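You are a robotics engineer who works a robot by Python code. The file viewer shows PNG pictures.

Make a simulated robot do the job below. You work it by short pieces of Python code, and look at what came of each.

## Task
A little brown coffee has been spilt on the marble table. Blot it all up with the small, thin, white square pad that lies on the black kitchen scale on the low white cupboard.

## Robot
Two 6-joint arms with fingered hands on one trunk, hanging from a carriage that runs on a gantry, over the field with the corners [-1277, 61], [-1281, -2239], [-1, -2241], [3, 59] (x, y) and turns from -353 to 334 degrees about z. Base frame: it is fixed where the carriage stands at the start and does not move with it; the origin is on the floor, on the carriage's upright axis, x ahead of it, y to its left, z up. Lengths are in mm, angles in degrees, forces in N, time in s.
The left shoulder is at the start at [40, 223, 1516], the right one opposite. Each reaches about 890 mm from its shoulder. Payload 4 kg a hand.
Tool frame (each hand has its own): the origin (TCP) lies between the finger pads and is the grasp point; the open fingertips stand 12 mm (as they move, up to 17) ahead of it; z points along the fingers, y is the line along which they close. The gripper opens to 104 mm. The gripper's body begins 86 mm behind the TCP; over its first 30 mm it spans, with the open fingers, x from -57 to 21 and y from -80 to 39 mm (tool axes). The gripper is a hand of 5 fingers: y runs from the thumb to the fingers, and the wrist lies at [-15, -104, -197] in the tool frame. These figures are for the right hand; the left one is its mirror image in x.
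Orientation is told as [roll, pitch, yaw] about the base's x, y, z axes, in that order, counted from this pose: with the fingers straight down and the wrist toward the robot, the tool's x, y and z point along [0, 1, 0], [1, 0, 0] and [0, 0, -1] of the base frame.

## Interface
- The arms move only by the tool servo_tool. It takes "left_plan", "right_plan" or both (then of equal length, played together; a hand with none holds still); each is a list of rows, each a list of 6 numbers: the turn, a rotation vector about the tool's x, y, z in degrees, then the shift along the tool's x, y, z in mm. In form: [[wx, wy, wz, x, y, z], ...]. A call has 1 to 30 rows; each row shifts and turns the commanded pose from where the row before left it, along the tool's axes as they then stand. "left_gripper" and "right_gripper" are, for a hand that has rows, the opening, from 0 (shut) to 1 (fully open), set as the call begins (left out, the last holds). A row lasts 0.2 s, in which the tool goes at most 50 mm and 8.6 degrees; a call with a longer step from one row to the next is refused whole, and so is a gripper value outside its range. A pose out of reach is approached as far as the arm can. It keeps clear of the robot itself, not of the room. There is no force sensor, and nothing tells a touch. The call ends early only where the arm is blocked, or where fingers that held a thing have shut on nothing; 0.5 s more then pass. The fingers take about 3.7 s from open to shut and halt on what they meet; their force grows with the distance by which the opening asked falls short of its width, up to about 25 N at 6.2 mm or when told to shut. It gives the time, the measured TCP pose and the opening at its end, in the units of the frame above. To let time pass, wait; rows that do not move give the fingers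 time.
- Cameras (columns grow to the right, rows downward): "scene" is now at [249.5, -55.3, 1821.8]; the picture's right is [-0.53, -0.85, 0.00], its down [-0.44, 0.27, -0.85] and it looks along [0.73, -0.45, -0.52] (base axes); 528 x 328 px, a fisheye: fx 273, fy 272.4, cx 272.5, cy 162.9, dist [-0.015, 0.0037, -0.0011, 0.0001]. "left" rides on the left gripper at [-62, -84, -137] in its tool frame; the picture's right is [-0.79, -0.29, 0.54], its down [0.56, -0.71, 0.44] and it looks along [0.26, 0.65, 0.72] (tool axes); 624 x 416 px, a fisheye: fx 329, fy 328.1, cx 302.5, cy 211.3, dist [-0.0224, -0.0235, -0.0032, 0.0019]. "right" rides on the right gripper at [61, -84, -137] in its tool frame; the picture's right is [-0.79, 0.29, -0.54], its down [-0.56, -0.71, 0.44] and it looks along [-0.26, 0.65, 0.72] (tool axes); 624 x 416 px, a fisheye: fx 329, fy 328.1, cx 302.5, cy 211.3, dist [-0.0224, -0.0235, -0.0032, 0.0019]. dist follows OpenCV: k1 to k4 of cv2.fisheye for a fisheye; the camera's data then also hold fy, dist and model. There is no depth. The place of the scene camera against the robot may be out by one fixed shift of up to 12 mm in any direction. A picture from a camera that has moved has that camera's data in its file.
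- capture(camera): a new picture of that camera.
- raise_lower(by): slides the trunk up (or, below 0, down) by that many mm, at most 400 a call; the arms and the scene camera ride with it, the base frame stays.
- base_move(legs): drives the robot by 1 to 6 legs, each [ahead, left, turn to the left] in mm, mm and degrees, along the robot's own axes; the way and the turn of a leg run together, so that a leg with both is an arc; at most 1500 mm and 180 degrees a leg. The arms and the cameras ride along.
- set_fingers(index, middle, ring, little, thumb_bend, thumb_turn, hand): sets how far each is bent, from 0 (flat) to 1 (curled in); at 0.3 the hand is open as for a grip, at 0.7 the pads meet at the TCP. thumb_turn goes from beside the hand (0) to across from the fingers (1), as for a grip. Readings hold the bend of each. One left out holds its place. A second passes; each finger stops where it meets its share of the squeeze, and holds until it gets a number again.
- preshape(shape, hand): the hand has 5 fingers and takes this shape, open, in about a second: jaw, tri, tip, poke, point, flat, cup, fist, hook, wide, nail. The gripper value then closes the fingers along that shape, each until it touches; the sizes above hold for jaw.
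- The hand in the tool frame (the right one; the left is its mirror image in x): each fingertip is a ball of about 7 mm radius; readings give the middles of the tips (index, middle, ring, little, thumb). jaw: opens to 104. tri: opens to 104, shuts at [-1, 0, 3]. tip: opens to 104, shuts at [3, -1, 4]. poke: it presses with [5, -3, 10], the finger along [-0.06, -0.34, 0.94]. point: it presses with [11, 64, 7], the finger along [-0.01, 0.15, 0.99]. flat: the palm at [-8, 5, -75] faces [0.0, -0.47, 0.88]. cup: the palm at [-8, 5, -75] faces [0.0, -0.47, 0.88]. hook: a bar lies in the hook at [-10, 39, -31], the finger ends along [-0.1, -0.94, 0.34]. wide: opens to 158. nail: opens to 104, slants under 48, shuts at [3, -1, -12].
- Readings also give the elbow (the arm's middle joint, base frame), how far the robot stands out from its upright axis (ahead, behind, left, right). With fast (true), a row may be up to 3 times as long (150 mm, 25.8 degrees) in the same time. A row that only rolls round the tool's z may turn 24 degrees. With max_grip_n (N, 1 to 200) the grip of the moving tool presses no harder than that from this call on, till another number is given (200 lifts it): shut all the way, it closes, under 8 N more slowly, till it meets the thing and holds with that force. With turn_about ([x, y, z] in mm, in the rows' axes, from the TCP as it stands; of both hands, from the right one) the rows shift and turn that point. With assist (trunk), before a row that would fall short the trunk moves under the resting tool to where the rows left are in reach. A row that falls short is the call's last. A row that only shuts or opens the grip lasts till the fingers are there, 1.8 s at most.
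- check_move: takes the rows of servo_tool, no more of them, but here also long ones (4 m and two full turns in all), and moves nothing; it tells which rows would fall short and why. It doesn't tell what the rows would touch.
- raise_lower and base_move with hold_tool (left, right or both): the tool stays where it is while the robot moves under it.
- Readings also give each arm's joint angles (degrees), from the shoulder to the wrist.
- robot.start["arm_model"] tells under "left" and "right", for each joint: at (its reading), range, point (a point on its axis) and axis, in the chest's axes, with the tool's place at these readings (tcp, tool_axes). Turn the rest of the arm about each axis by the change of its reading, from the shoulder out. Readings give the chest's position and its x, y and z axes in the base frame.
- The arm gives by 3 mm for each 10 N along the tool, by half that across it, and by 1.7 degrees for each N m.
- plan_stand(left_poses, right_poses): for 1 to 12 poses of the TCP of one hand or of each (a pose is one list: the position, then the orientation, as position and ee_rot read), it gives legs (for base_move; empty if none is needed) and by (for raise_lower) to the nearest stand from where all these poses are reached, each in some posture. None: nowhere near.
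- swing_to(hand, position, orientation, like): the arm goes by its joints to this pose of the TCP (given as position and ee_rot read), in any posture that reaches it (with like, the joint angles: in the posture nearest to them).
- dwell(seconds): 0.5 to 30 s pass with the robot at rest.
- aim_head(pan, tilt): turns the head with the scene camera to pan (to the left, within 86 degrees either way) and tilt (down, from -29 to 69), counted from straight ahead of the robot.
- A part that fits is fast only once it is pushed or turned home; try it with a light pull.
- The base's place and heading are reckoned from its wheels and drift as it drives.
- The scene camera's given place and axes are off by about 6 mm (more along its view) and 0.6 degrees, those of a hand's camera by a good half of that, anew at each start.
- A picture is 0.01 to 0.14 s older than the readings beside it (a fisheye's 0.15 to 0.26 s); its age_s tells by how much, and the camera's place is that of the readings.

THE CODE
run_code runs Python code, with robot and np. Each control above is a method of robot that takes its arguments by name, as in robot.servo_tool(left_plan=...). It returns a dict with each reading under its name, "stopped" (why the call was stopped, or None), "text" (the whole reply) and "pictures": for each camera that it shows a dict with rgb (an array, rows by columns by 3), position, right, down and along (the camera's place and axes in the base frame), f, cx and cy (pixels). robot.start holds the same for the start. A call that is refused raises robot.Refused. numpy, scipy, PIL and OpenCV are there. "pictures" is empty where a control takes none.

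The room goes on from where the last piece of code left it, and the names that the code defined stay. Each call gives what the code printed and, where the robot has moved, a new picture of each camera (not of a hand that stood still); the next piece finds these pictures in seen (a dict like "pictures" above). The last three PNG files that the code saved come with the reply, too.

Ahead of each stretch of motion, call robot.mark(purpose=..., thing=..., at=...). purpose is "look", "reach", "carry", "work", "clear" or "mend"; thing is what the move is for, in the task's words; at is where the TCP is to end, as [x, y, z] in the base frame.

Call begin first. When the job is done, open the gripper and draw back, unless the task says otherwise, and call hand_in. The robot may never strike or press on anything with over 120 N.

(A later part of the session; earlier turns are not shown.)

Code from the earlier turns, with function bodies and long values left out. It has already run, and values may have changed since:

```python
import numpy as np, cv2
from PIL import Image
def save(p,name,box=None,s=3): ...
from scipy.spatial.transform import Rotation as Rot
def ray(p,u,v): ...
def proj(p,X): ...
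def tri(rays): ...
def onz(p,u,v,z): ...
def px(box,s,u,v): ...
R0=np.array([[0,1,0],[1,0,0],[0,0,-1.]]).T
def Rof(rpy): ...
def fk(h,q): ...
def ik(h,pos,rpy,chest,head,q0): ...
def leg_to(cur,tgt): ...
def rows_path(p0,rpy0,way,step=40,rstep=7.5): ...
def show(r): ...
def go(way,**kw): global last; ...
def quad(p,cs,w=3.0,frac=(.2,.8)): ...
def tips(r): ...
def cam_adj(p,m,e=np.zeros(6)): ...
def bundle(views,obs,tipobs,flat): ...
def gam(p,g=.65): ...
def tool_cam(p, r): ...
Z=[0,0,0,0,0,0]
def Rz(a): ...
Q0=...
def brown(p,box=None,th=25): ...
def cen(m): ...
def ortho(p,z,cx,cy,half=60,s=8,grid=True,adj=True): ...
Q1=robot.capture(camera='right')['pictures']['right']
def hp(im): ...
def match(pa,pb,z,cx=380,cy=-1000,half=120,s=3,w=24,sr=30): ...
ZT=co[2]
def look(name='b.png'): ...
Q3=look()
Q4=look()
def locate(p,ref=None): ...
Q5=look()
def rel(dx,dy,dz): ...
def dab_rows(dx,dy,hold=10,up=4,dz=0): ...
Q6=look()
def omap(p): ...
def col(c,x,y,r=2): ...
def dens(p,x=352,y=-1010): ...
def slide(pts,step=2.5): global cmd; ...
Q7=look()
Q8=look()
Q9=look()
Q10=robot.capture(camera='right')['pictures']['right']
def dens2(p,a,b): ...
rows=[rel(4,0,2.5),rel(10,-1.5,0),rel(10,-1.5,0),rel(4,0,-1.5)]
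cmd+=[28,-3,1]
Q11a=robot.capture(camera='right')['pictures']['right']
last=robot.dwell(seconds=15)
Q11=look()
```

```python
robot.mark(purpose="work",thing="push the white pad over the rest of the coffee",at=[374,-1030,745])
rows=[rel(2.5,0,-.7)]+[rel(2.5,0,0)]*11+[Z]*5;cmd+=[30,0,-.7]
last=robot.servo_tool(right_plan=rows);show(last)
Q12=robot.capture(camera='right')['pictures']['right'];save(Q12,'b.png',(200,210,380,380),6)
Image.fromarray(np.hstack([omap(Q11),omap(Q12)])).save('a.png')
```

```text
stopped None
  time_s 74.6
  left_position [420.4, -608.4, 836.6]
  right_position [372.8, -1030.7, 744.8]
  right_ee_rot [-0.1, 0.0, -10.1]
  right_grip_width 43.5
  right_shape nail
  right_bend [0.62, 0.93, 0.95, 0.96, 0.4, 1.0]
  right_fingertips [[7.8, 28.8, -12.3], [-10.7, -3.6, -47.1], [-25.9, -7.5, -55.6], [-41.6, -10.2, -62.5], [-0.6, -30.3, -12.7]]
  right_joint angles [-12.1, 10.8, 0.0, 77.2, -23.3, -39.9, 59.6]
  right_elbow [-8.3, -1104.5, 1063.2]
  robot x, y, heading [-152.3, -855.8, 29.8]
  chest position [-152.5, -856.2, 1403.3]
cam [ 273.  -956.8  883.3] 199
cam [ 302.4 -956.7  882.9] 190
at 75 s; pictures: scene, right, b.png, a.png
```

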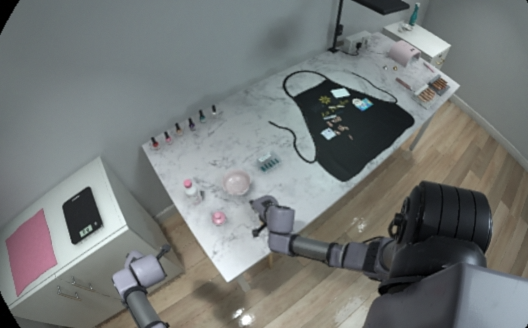

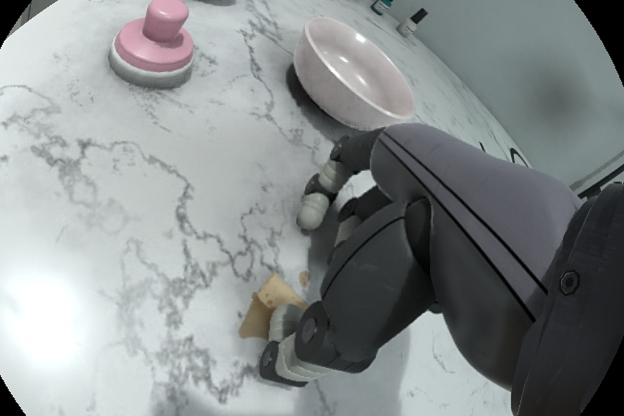

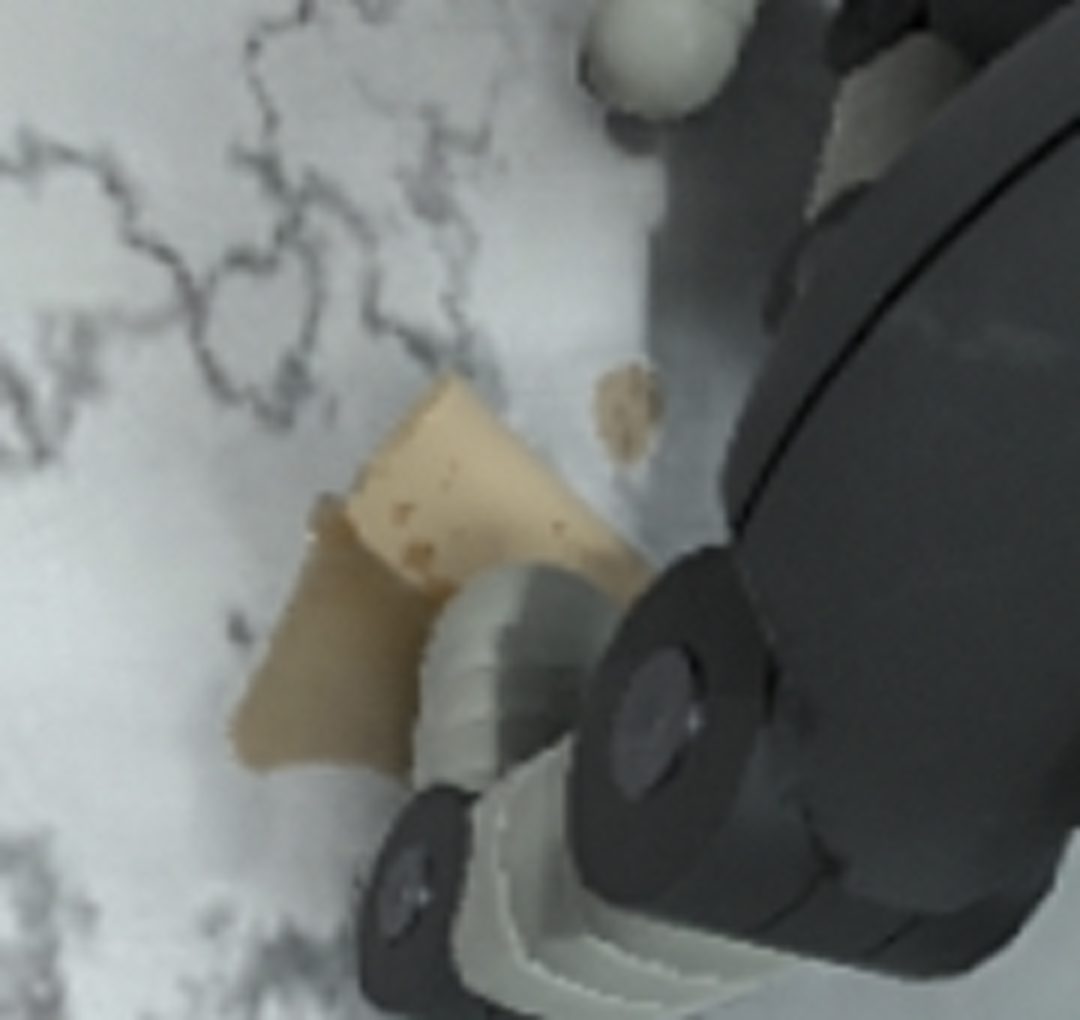

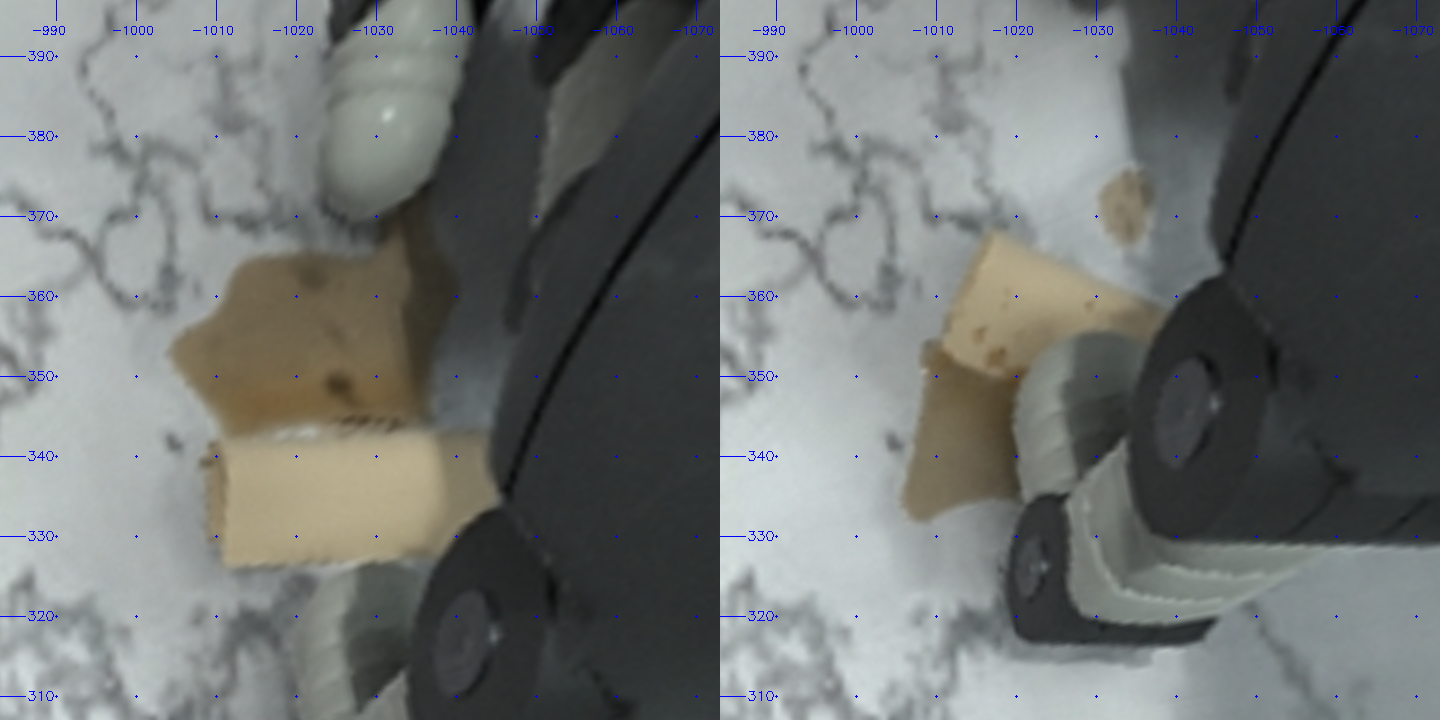

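```python
robot.mark(purpose="reach",thing="white pad, to press it on the coffee with two fingertips",at=[324,-1017,790])
go([([368,-1029,762],[0,0,-11],10),([324,-1017,790],[0,0,-24],16)])
last=robot.preshape(shape='tri',hand='right')
last=robot.servo_tool(right_plan=[Z]*9,right_gripper=.48);show(last)
Q13=robot.capture(camera='right')['pictures']['right'];save(Q13,'b.png',(200,180,380,350),6)
Image.fromarray(np.hstack([omap(Q0),omap(Q13)])).save('a.png')
```

```text
stopped None
  time_s 76.3
  left_position [420.5, -608.3, 836.6]
  right_position [326.5, -1017.5, 790.5]
  right_ee_rot [0.1, -0.3, -24.1]
  right_grip_width 42.6
  right_shape nail
  right_bend [0.62, 0.93, 0.95, 0.96, 0.4, 1.0]
  right_fingertips [[9.0, 28.2, -10.6], [-10.7, -3.6, -47.1], [-25.9, -7.5, -55.6], [-41.6, -10.2, -62.5], [-0.6, -30.3, -12.7]]
  right_joint angles [-18.3, 4.6, 0.0, 91.8, -32.0, -55.5, 70.6]
  right_elbow [-61.0, -1092.9, 1067.2]
  robot x, y, heading [-152.3, -855.8, 29.8]
  chest position [-152.4, -856.2, 1403.3]
stopped None
  time_s 80.5
  left_position [420.4, -608.4, 836.5]
  right_position [326.0, -1017.7, 790.0]
  right_ee_rot [0.1, -0.2, -24.1]
  right_grip_width 50.4
  right_shape tri
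  right_bend [0.51, 0.51, 0.95, 0.96, 0.51, 1.0]
  right_fingertips [[7.8, 31.9, 3.1], [-10.1, 31.4, 3.9], [-26.6, -7.2, -56.2], [-41.6, -10.2, -62.5], [-0.2, -33.9, 3.0]]
  right_joint angles [-18.3, 4.6, 0.0, 91.8, -31.9, -55.4, 70.5]
  right_elbow [-61.5, -1091.6, 1068.0]
  robot x, y, heading [-152.3, -855.8, 29.8]
  chest position [-152.5, -856.2, 1403.3]
cam [  276.7 -1025.8  1010.5] 237
cam [ 273.4 -930.6  926.9] 216
at 81 s; pictures: scene, right, b.png, a.png
```

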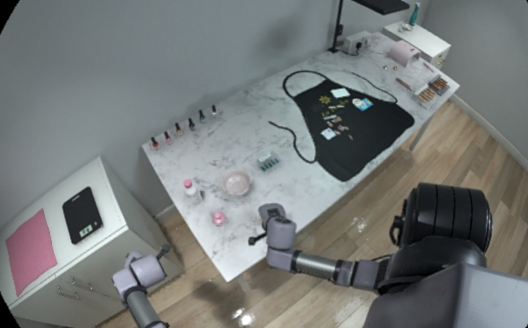

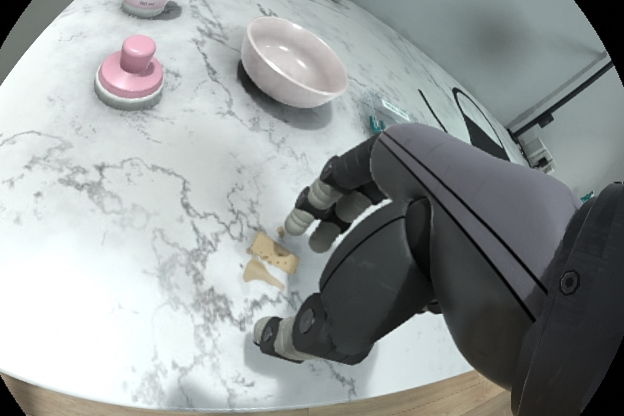

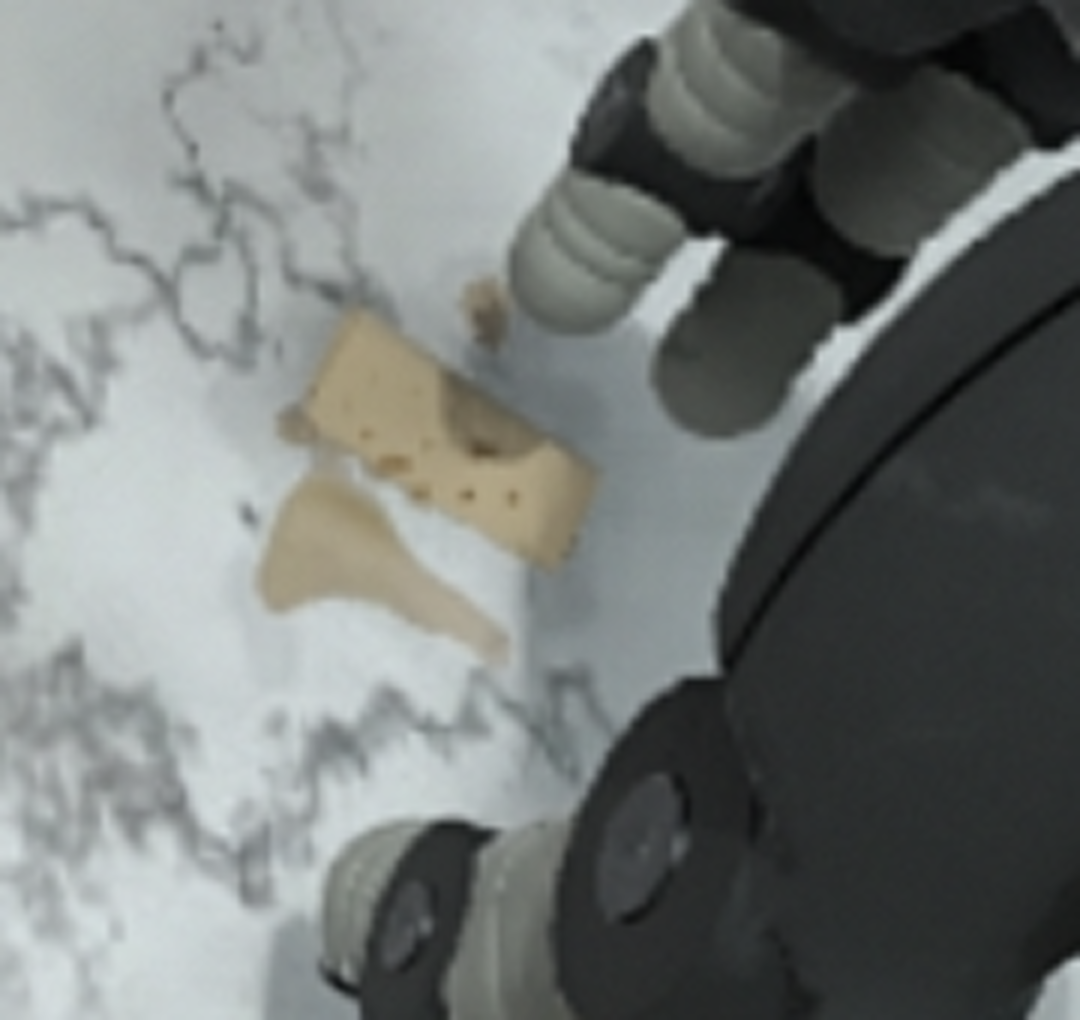

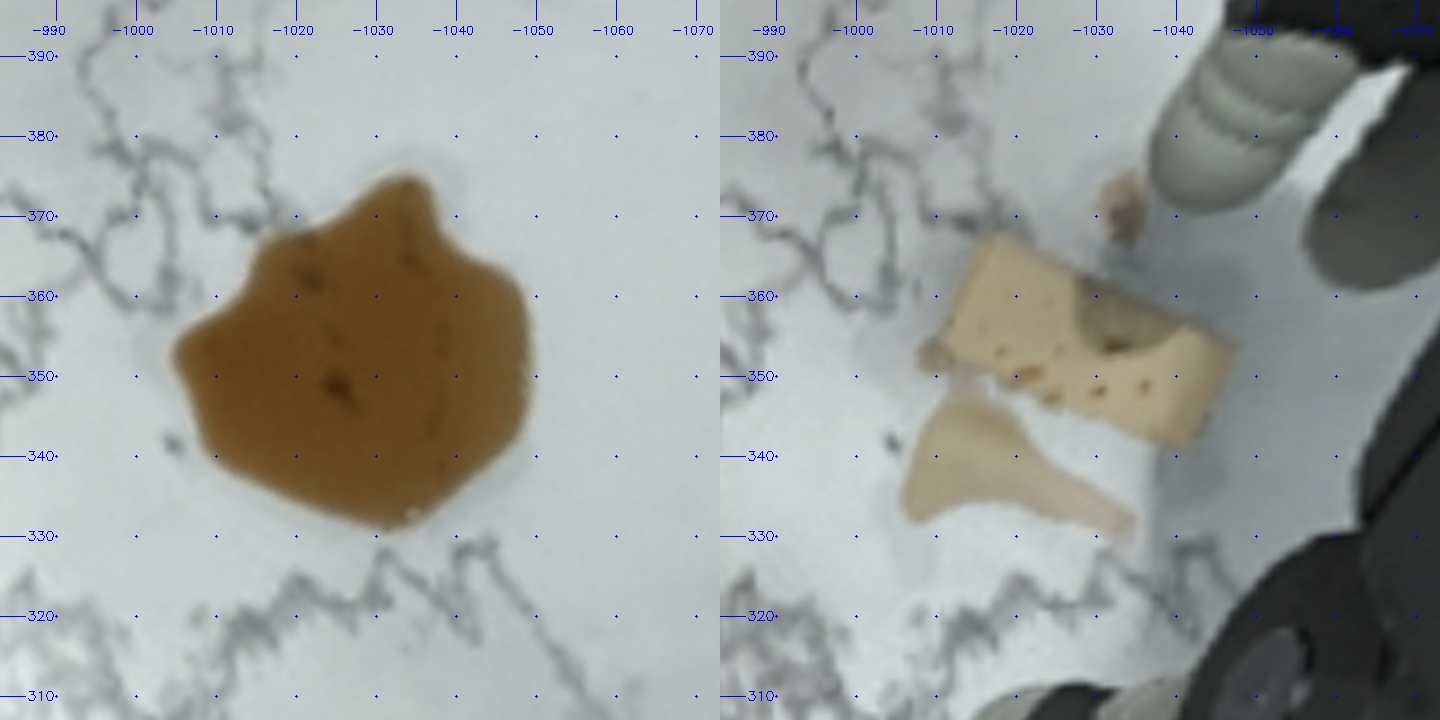

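```python
print(dens2(Q13,(340,-1014),(336,-1001)),dens2(Q13,(336,-1026),(330,-1020)))
Rn=Rof([0,0,-24.1])@Rot.from_euler('x',4,degrees=True).as_matrix()
rpyN=Rot.from_matrix(Rn@R0.T).as_euler('xyz',degrees=True);print(rpyN)
cmd=np.array([325.3,-1014,762.5])
robot.mark(purpose="work",thing="press the white pad on the coffee",at=cmd.tolist())
rows=rows_path(last['right_position'],last['right_ee_rot'],[(cmd+[0,0,7],rpyN,8),(cmd,rpyN,2.5)])+[Z]*12
last=robot.servo_tool(right_plan=rows);show(last);Rt=Rn
def look(name='b.png',box=(220,160,400,330)):
    p=robot.capture(camera='right')['pictures']['right'];save(p,name,box,6);return p
Q14=look()
Image.fromarray(np.hstack([omap(Q13),omap(Q14)])).save('a.png')
print(dens2(Q14,(340,-1014),(336,-1001)),dens2(Q14,(336,-1026),(330,-1020)))
```

```text
(array([165., 157., 133.]), array([202., 209., 210.]), [0.2, 0.29, 0.46], 'b-r', np.float64(0.26)) (array([172., 166., 149.]), array([200., 209., 209.]), [0.15, 0.23, 0.33], 'b-r', np.float64(0.18))
[ -0.    4.  -24.1]
stopped None
  time_s 84.2
  left_position [420.7, -608.6, 836.6]
  right_position [324.5, -1014.3, 764.9]
  right_ee_rot [0.1, 3.7, -24.1]
  right_grip_width 50.3
  right_shape tri
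  right_bend [0.51, 0.51, 0.95, 0.96, 0.51, 1.0]
  right_fingertips [[7.8, 31.9, 3.1], [-10.1, 31.4, 3.9], [-25.2, -6.9, -54.7], [-41.6, -10.2, -62.5], [-0.2, -33.9, 3.0]]
  right_joint angles [-15.8, 5.0, 0.0, 86.9, -27.7, -54.6, 69.2]
  right_elbow [-47.8, -1087.4, 1064.4]
  robot x, y, heading [-152.3, -855.8, 29.8]
  chest position [-152.3, -856.3, 1403.3]
cam [ 273.4 -930.6  926.9] 216
cam [ 281.9 -929.9  907.6] 201
(array([143., 135., 114.]), array([185., 193., 193.]), [0.26, 0.36, 0.53], 'b-r', np.float64(0.27)) (array([145., 149., 146.]), array([183., 191., 192.]), [0.23, 0.25, 0.27], 'b-r', np.float64(0.04))
at 84 s; pictures: scene, right, b.png, a.png
```

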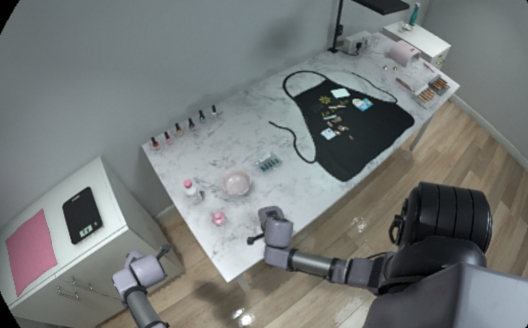

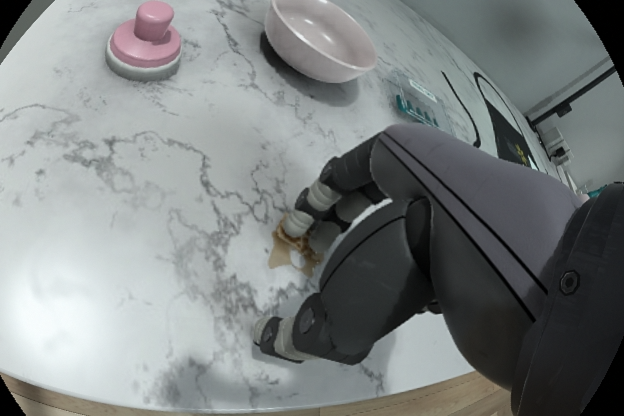

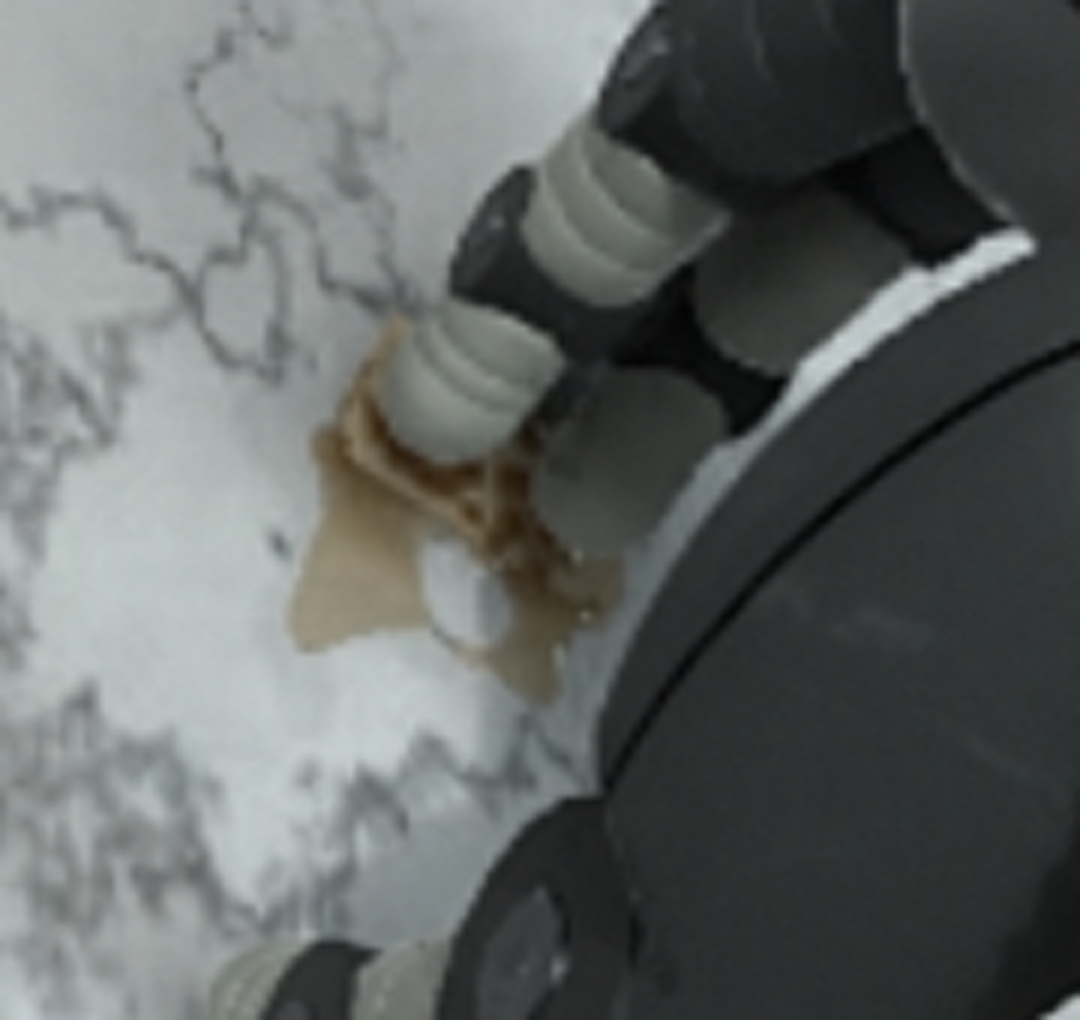

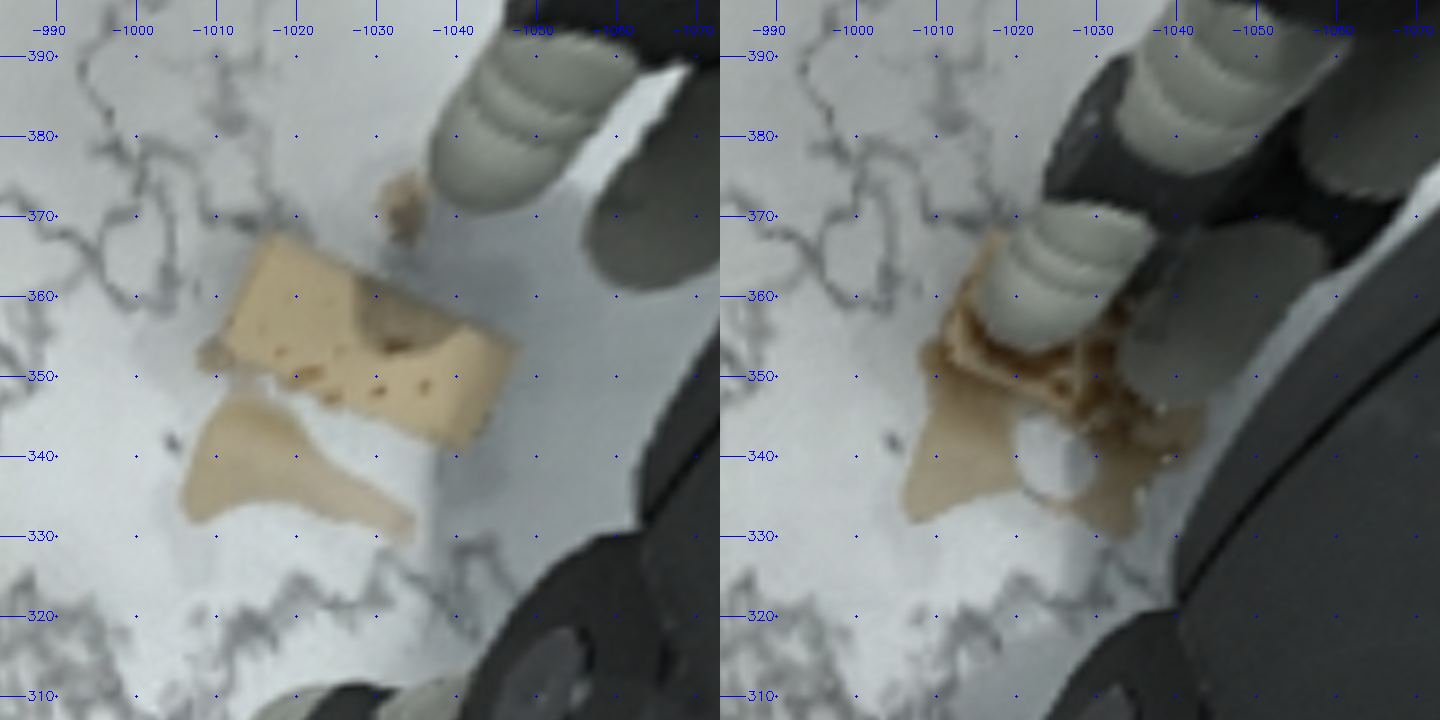

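```python
robot.mark(purpose="work",thing="slide the white pad onto the far drop of coffee",at=[339,-1016,770])
rows=[rel(0,0,1.4)]+[rel(2,-.3,0)]*7+[Z]+[rel(0,0,3)]*2+[Z]*5;cmd+=[14,-2.1,7.4]
last=robot.servo_tool(right_plan=rows);show(last)
Q15=look()
Image.fromarray(np.hstack([omap(Q14),omap(Q15)])).save('a.png')
print(dens2(Q15,(340,-1014),(336,-1001)),dens2(Q15,(352,-1020),(336,-1001)))
```

```text
stopped None
  time_s 87.5
  left_position [420.4, -608.4, 836.6]
  right_position [338.3, -1015.9, 771.1]
  right_ee_rot [0.1, 4.1, -24.2]
  right_grip_width 50.3
  right_shape tri
  right_bend [0.5, 0.51, 0.95, 0.96, 0.5, 1.0]
  right_fingertips [[7.8, 31.9, 3.1], [-10.1, 31.4, 3.9], [-25.2, -6.9, -54.7], [-41.6, -10.2, -62.5], [-0.2, -33.9, 3.0]]
  right_joint angles [-14.3, 6.3, 0.0, 86.8, -25.5, -55.9, 67.9]
  right_elbow [-36.0, -1089.5, 1063.9]
  robot x, y, heading [-152.3, -855.8, 29.8]
  chest position [-152.5, -856.2, 1403.3]
cam [ 281.9 -929.9  907.6] 201
cam [ 295.  -933.4  913.1] 201
(array([156., 143., 114.]), array([212., 220., 221.]), [0.31, 0.43, 0.66], 'b-r', np.float64(0.36)) (array([123., 110.,  83.]), array([212., 220., 221.]), [0.54, 0.7, 0.98], 'b-r', np.float64(0.44))
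at 88 s; pictures: scene, right, b.png, a.png
```

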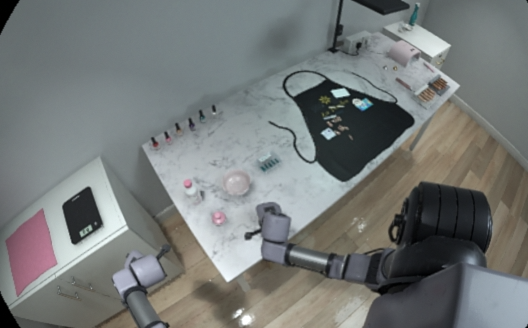

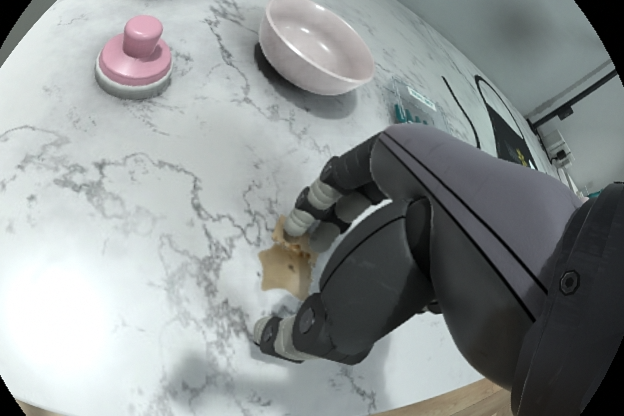

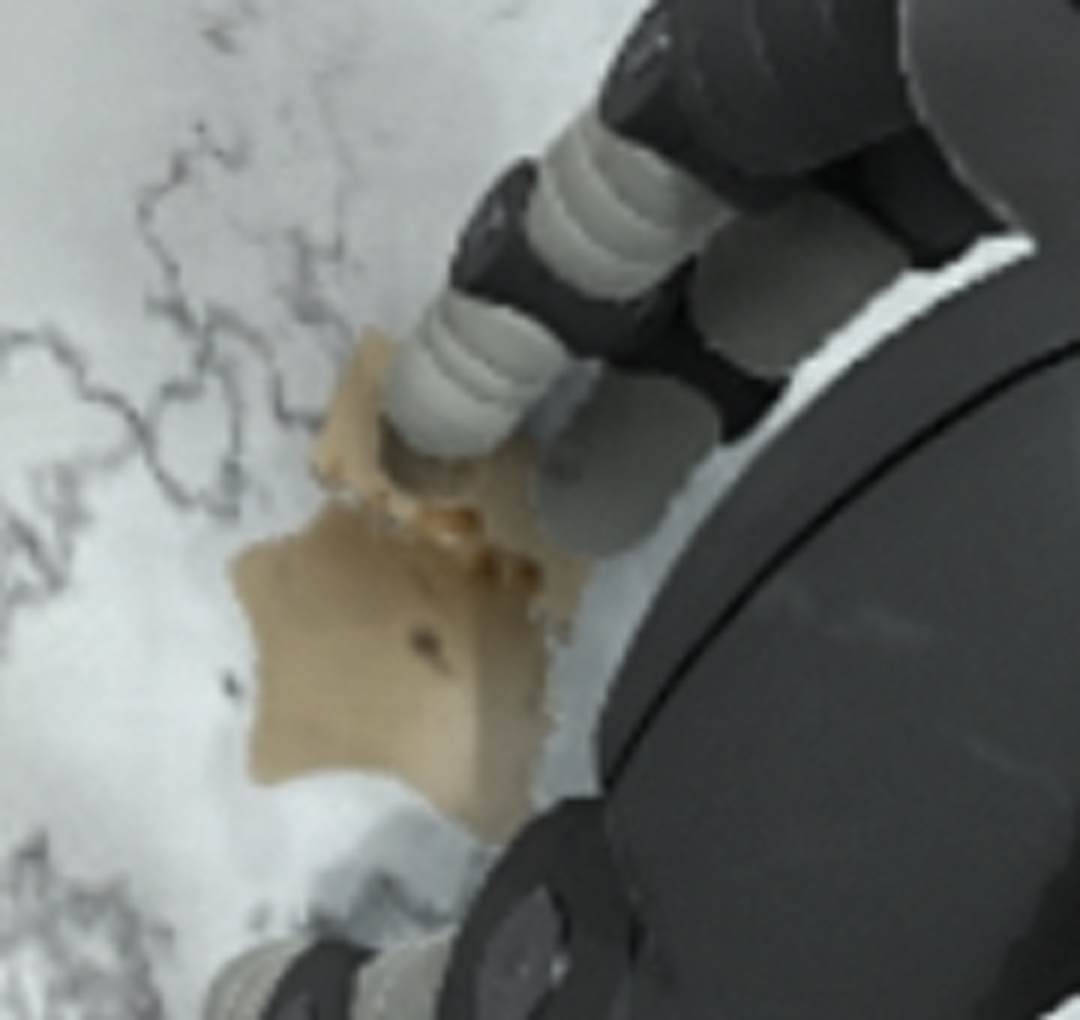

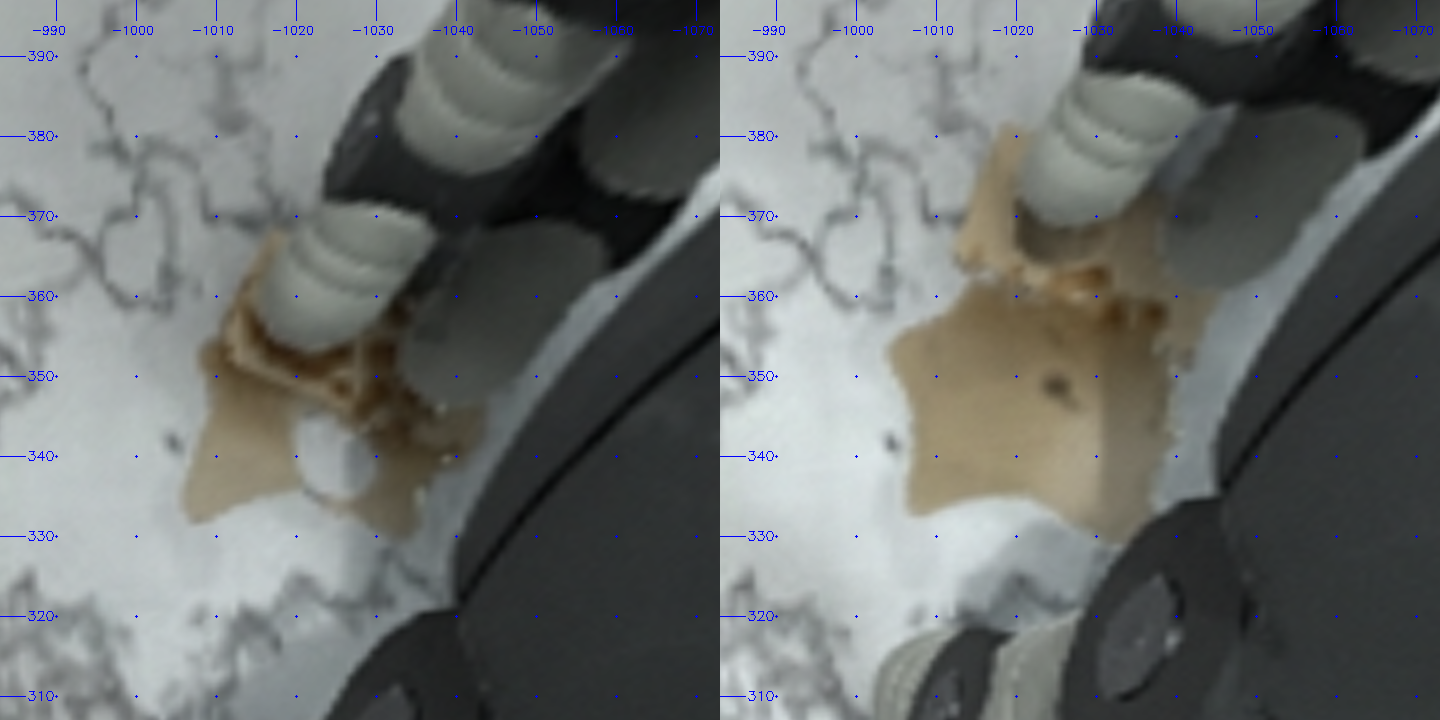

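```python
LOC={}
def bmap(p,s=4):
    if id(p) not in LOC: LOC[id(p)]=locate(p)[0]
    im=ortho(LOC[id(p)],ZT,352,-1028,40,s,False,False).astype(np.float32)
    im=cv2.GaussianBlur(im,(0,0),2)+1
    return np.log(im[...,0]/im[...,2])+.035
def tile(ps,names,vmax=1.4,n=4):
    ims=[]
    for p,nm in zip(ps,names):
        b=bmap(p);im=cv2.applyColorMap(np.clip(b/vmax*255,0,255).astype(np.uint8),cv2.COLORMAP_TURBO)[...,::-1].copy()
        cv2.putText(im,nm,(5,20),0,.7,(255,255,255),2);ims.append(im)
        print(nm,'area',(b>.12).sum()/16,'sum',round(float(b[b>.12].sum()/16)))
    while len(ims)%n: ims.append(np.zeros_like(ims[0]))
    return np.vstack([np.hstack(ims[i:i+n]) for i in range(0,len(ims),n)])
Image.fromarray(tile([Q0,Q1,Q3,Q4,Q5,Q6,Q7,Q8,Q9,Q10,Q11a,Q11,Q12,Q13,Q14,Q15],'0 1 3 4 5 6 7 8 9 10 11a 11 12 13 14 15'.split())).save('a.png')
```

```text
0 area 1393.8125 sum 1379
1 area 1360.875 sum 1363
3 area 555.4375 sum 361
4 area 601.0625 sum 306
5 area 788.0 sum 302
6 area 1128.0 sum 473
7 area 1225.25 sum 510
8 area 847.3125 sum 250
9 area 724.625 sum 218
10 area 945.9375 sum 311
11a area 1299.4375 sum 448
11 area 1282.6875 sum 439
12 area 574.0 sum 178
13 area 876.0 sum 231
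14 area 649.25 sum 234
15 area 1254.75 sum 432
at 88 s; pictures: a.png
```

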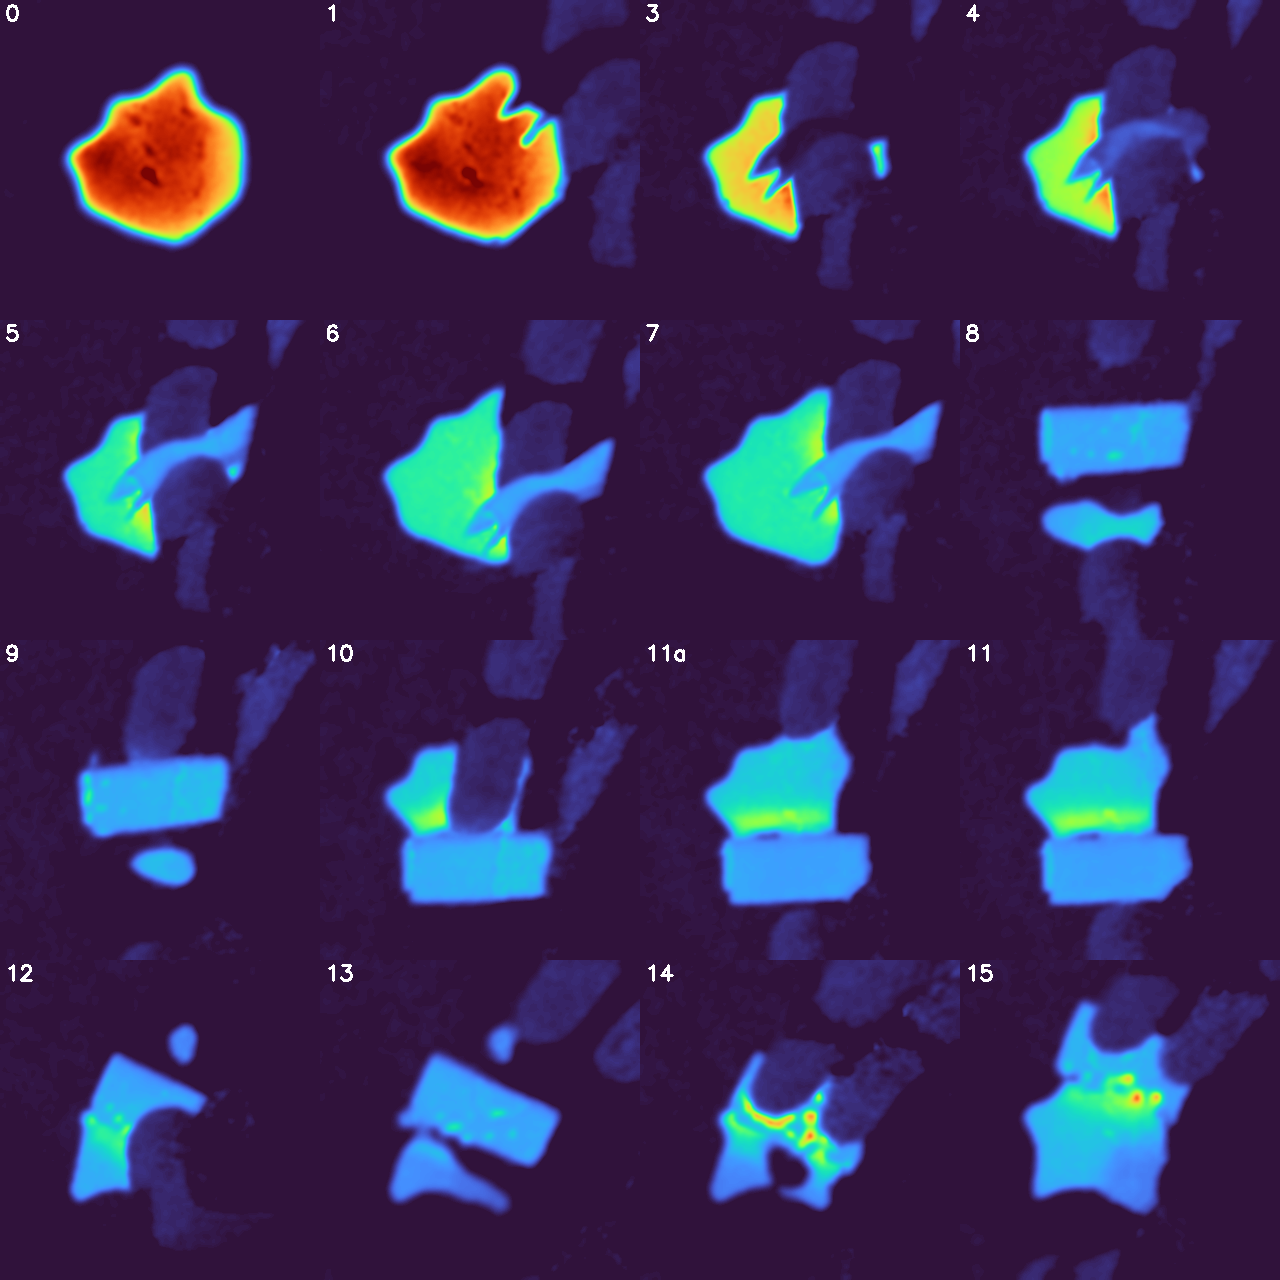

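```python
robot.mark(purpose="work",thing="let the white pad soak up the coffee",at=[339,-1016,770])
last=robot.dwell(seconds=10);Q16a=look()
last=robot.dwell(seconds=20);Q16=look()
Image.fromarray(tile([Q15,Q16a,Q16],'15 16a 16'.split(),.8,3)).save('c.png')
Image.fromarray(np.hstack([omap(Q15),omap(Q16)])).save('a.png')
for p in(Q15,Q16a,Q16):print(dens2(p,(340,-1014),(336,-1001))[-1],dens2(p,(352,-1020),(336,-1001))[-1],dens2(p,(338,-1028),(336,-1001))[-1],'pad',dens2(p,(371,-1017.5),(336,-1001))[-1])
```

```text
15 area 1254.75 sum 432
16a area 1258.125 sum 438
16 area 1256.5 sum 434
cam [ 295.  -933.4  913.1] 201
cam [ 295.  -933.4  913.1] 202
0.36 0.44 0.24 pad 0.35
0.36 0.45 0.25 pad 0.35
0.36 0.44 0.25 pad 0.35
at 118 s; pictures: scene, b.png, c.png, a.png
```

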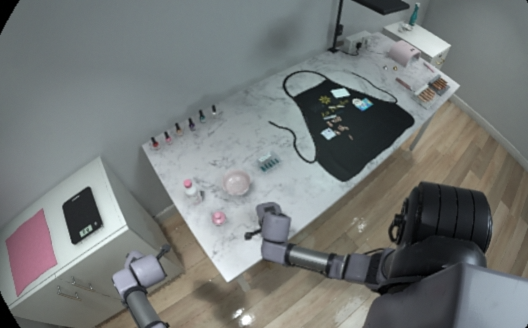

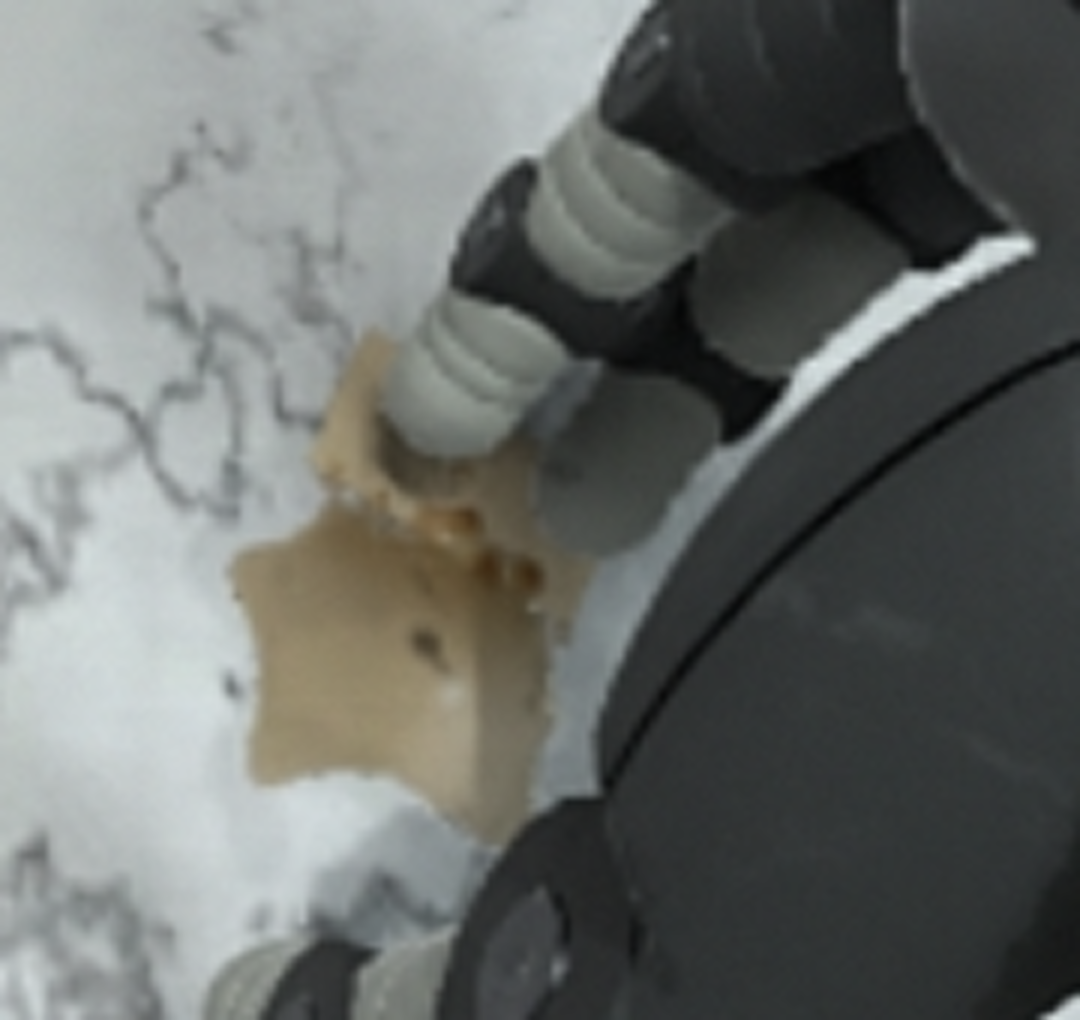

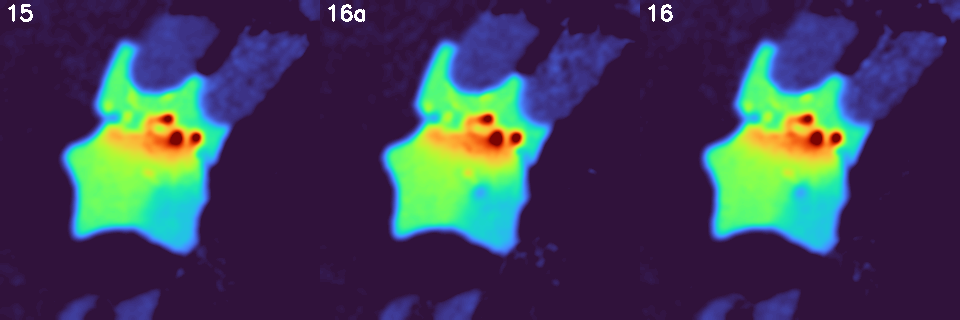

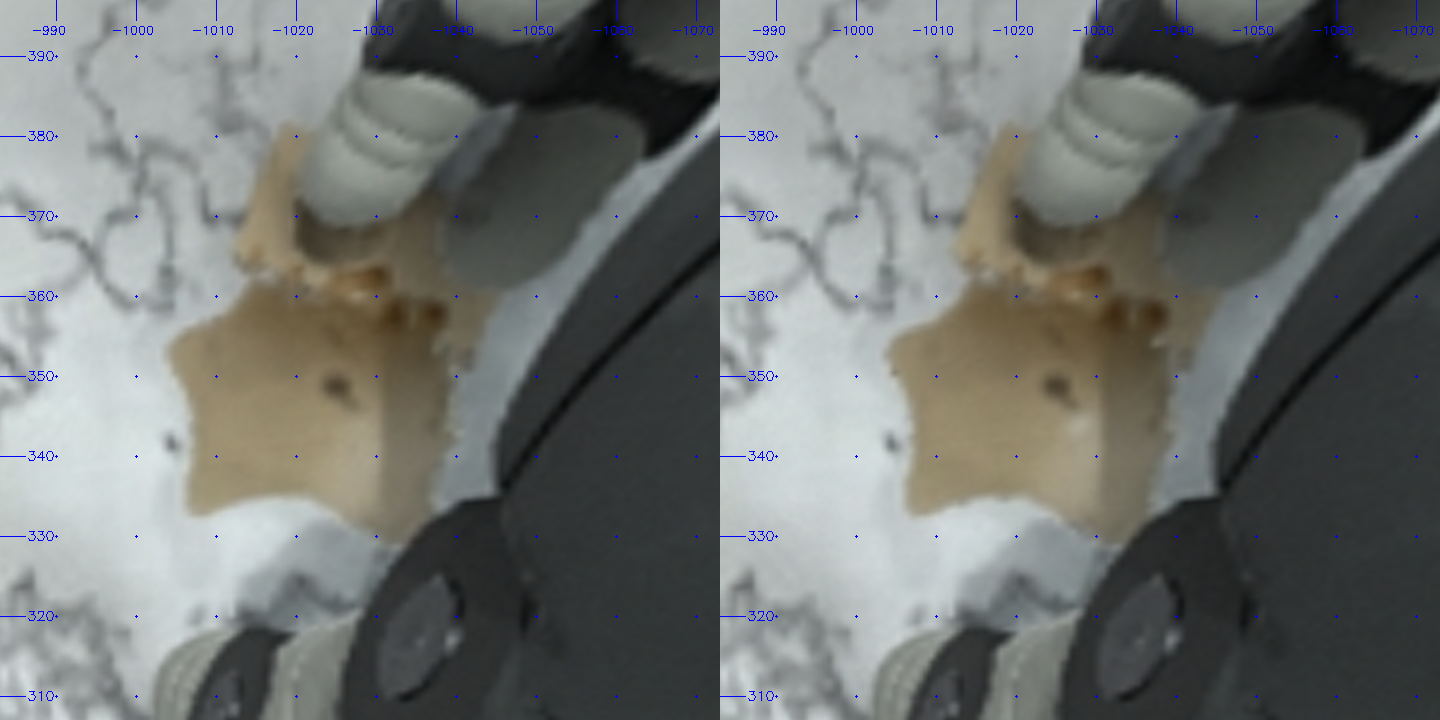

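```python
OFF=np.array([28.,-14.5])   # pad middle minus TCP
print(cmd, cmd[:2]+OFF)
robot.mark(purpose="work",thing="blot the coffee film with the white pad in small circles",at=[311,-1006,764.5])
rows=[rel(0,0,-3),rel(0,0,-1.6),rel(0,0,-.8)];cmd[2]-=5.4
pts=[(354,-1023)]+[(346+8*np.cos(a),-1022+5*np.sin(a)) for a in np.arange(1,31)*np.pi/6]
rows+=slide(pts,4.3)
print(len(rows))
last=robot.servo_tool(right_plan=rows[:19]);Q17a=look('c.png')
last=robot.servo_tool(right_plan=rows[19:]+[Z]*2);show(last)
Q17=look()
Image.fromarray(np.hstack([omap(Q17a),omap(Q17)])).save('a.png')
```

```text
[  339.3 -1016.1   769.9] [  367.3 -1030.6]
37
stopped None
  time_s 125.7
  left_position [420.7, -608.3, 836.7]
  right_position [310.7, -1006.8, 764.7]
  right_ee_rot [0.1, 3.9, -24.0]
  right_grip_width 50.3
  right_shape tri
  right_bend [0.51, 0.51, 0.95, 0.96, 0.5, 1.0]
  right_fingertips [[7.8, 31.9, 3.1], [-10.1, 31.4, 3.9], [-25.2, -6.9, -54.7], [-41.6, -10.2, -62.5], [-0.2, -33.9, 3.0]]
  right_joint angles [-17.4, 3.2, 0.0, 88.3, -29.5, -54.6, 69.4]
  right_elbow [-60.8, -1081.7, 1066.9]
  robot x, y, heading [-152.3, -855.8, 29.8]
  chest position [-152.3, -856.2, 1403.3]
cam [ 282.3 -926.   907.9] 190
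cam [ 267.5 -922.9  907.9] 194
at 126 s; pictures: scene, right, c.png, b.png, a.png
```

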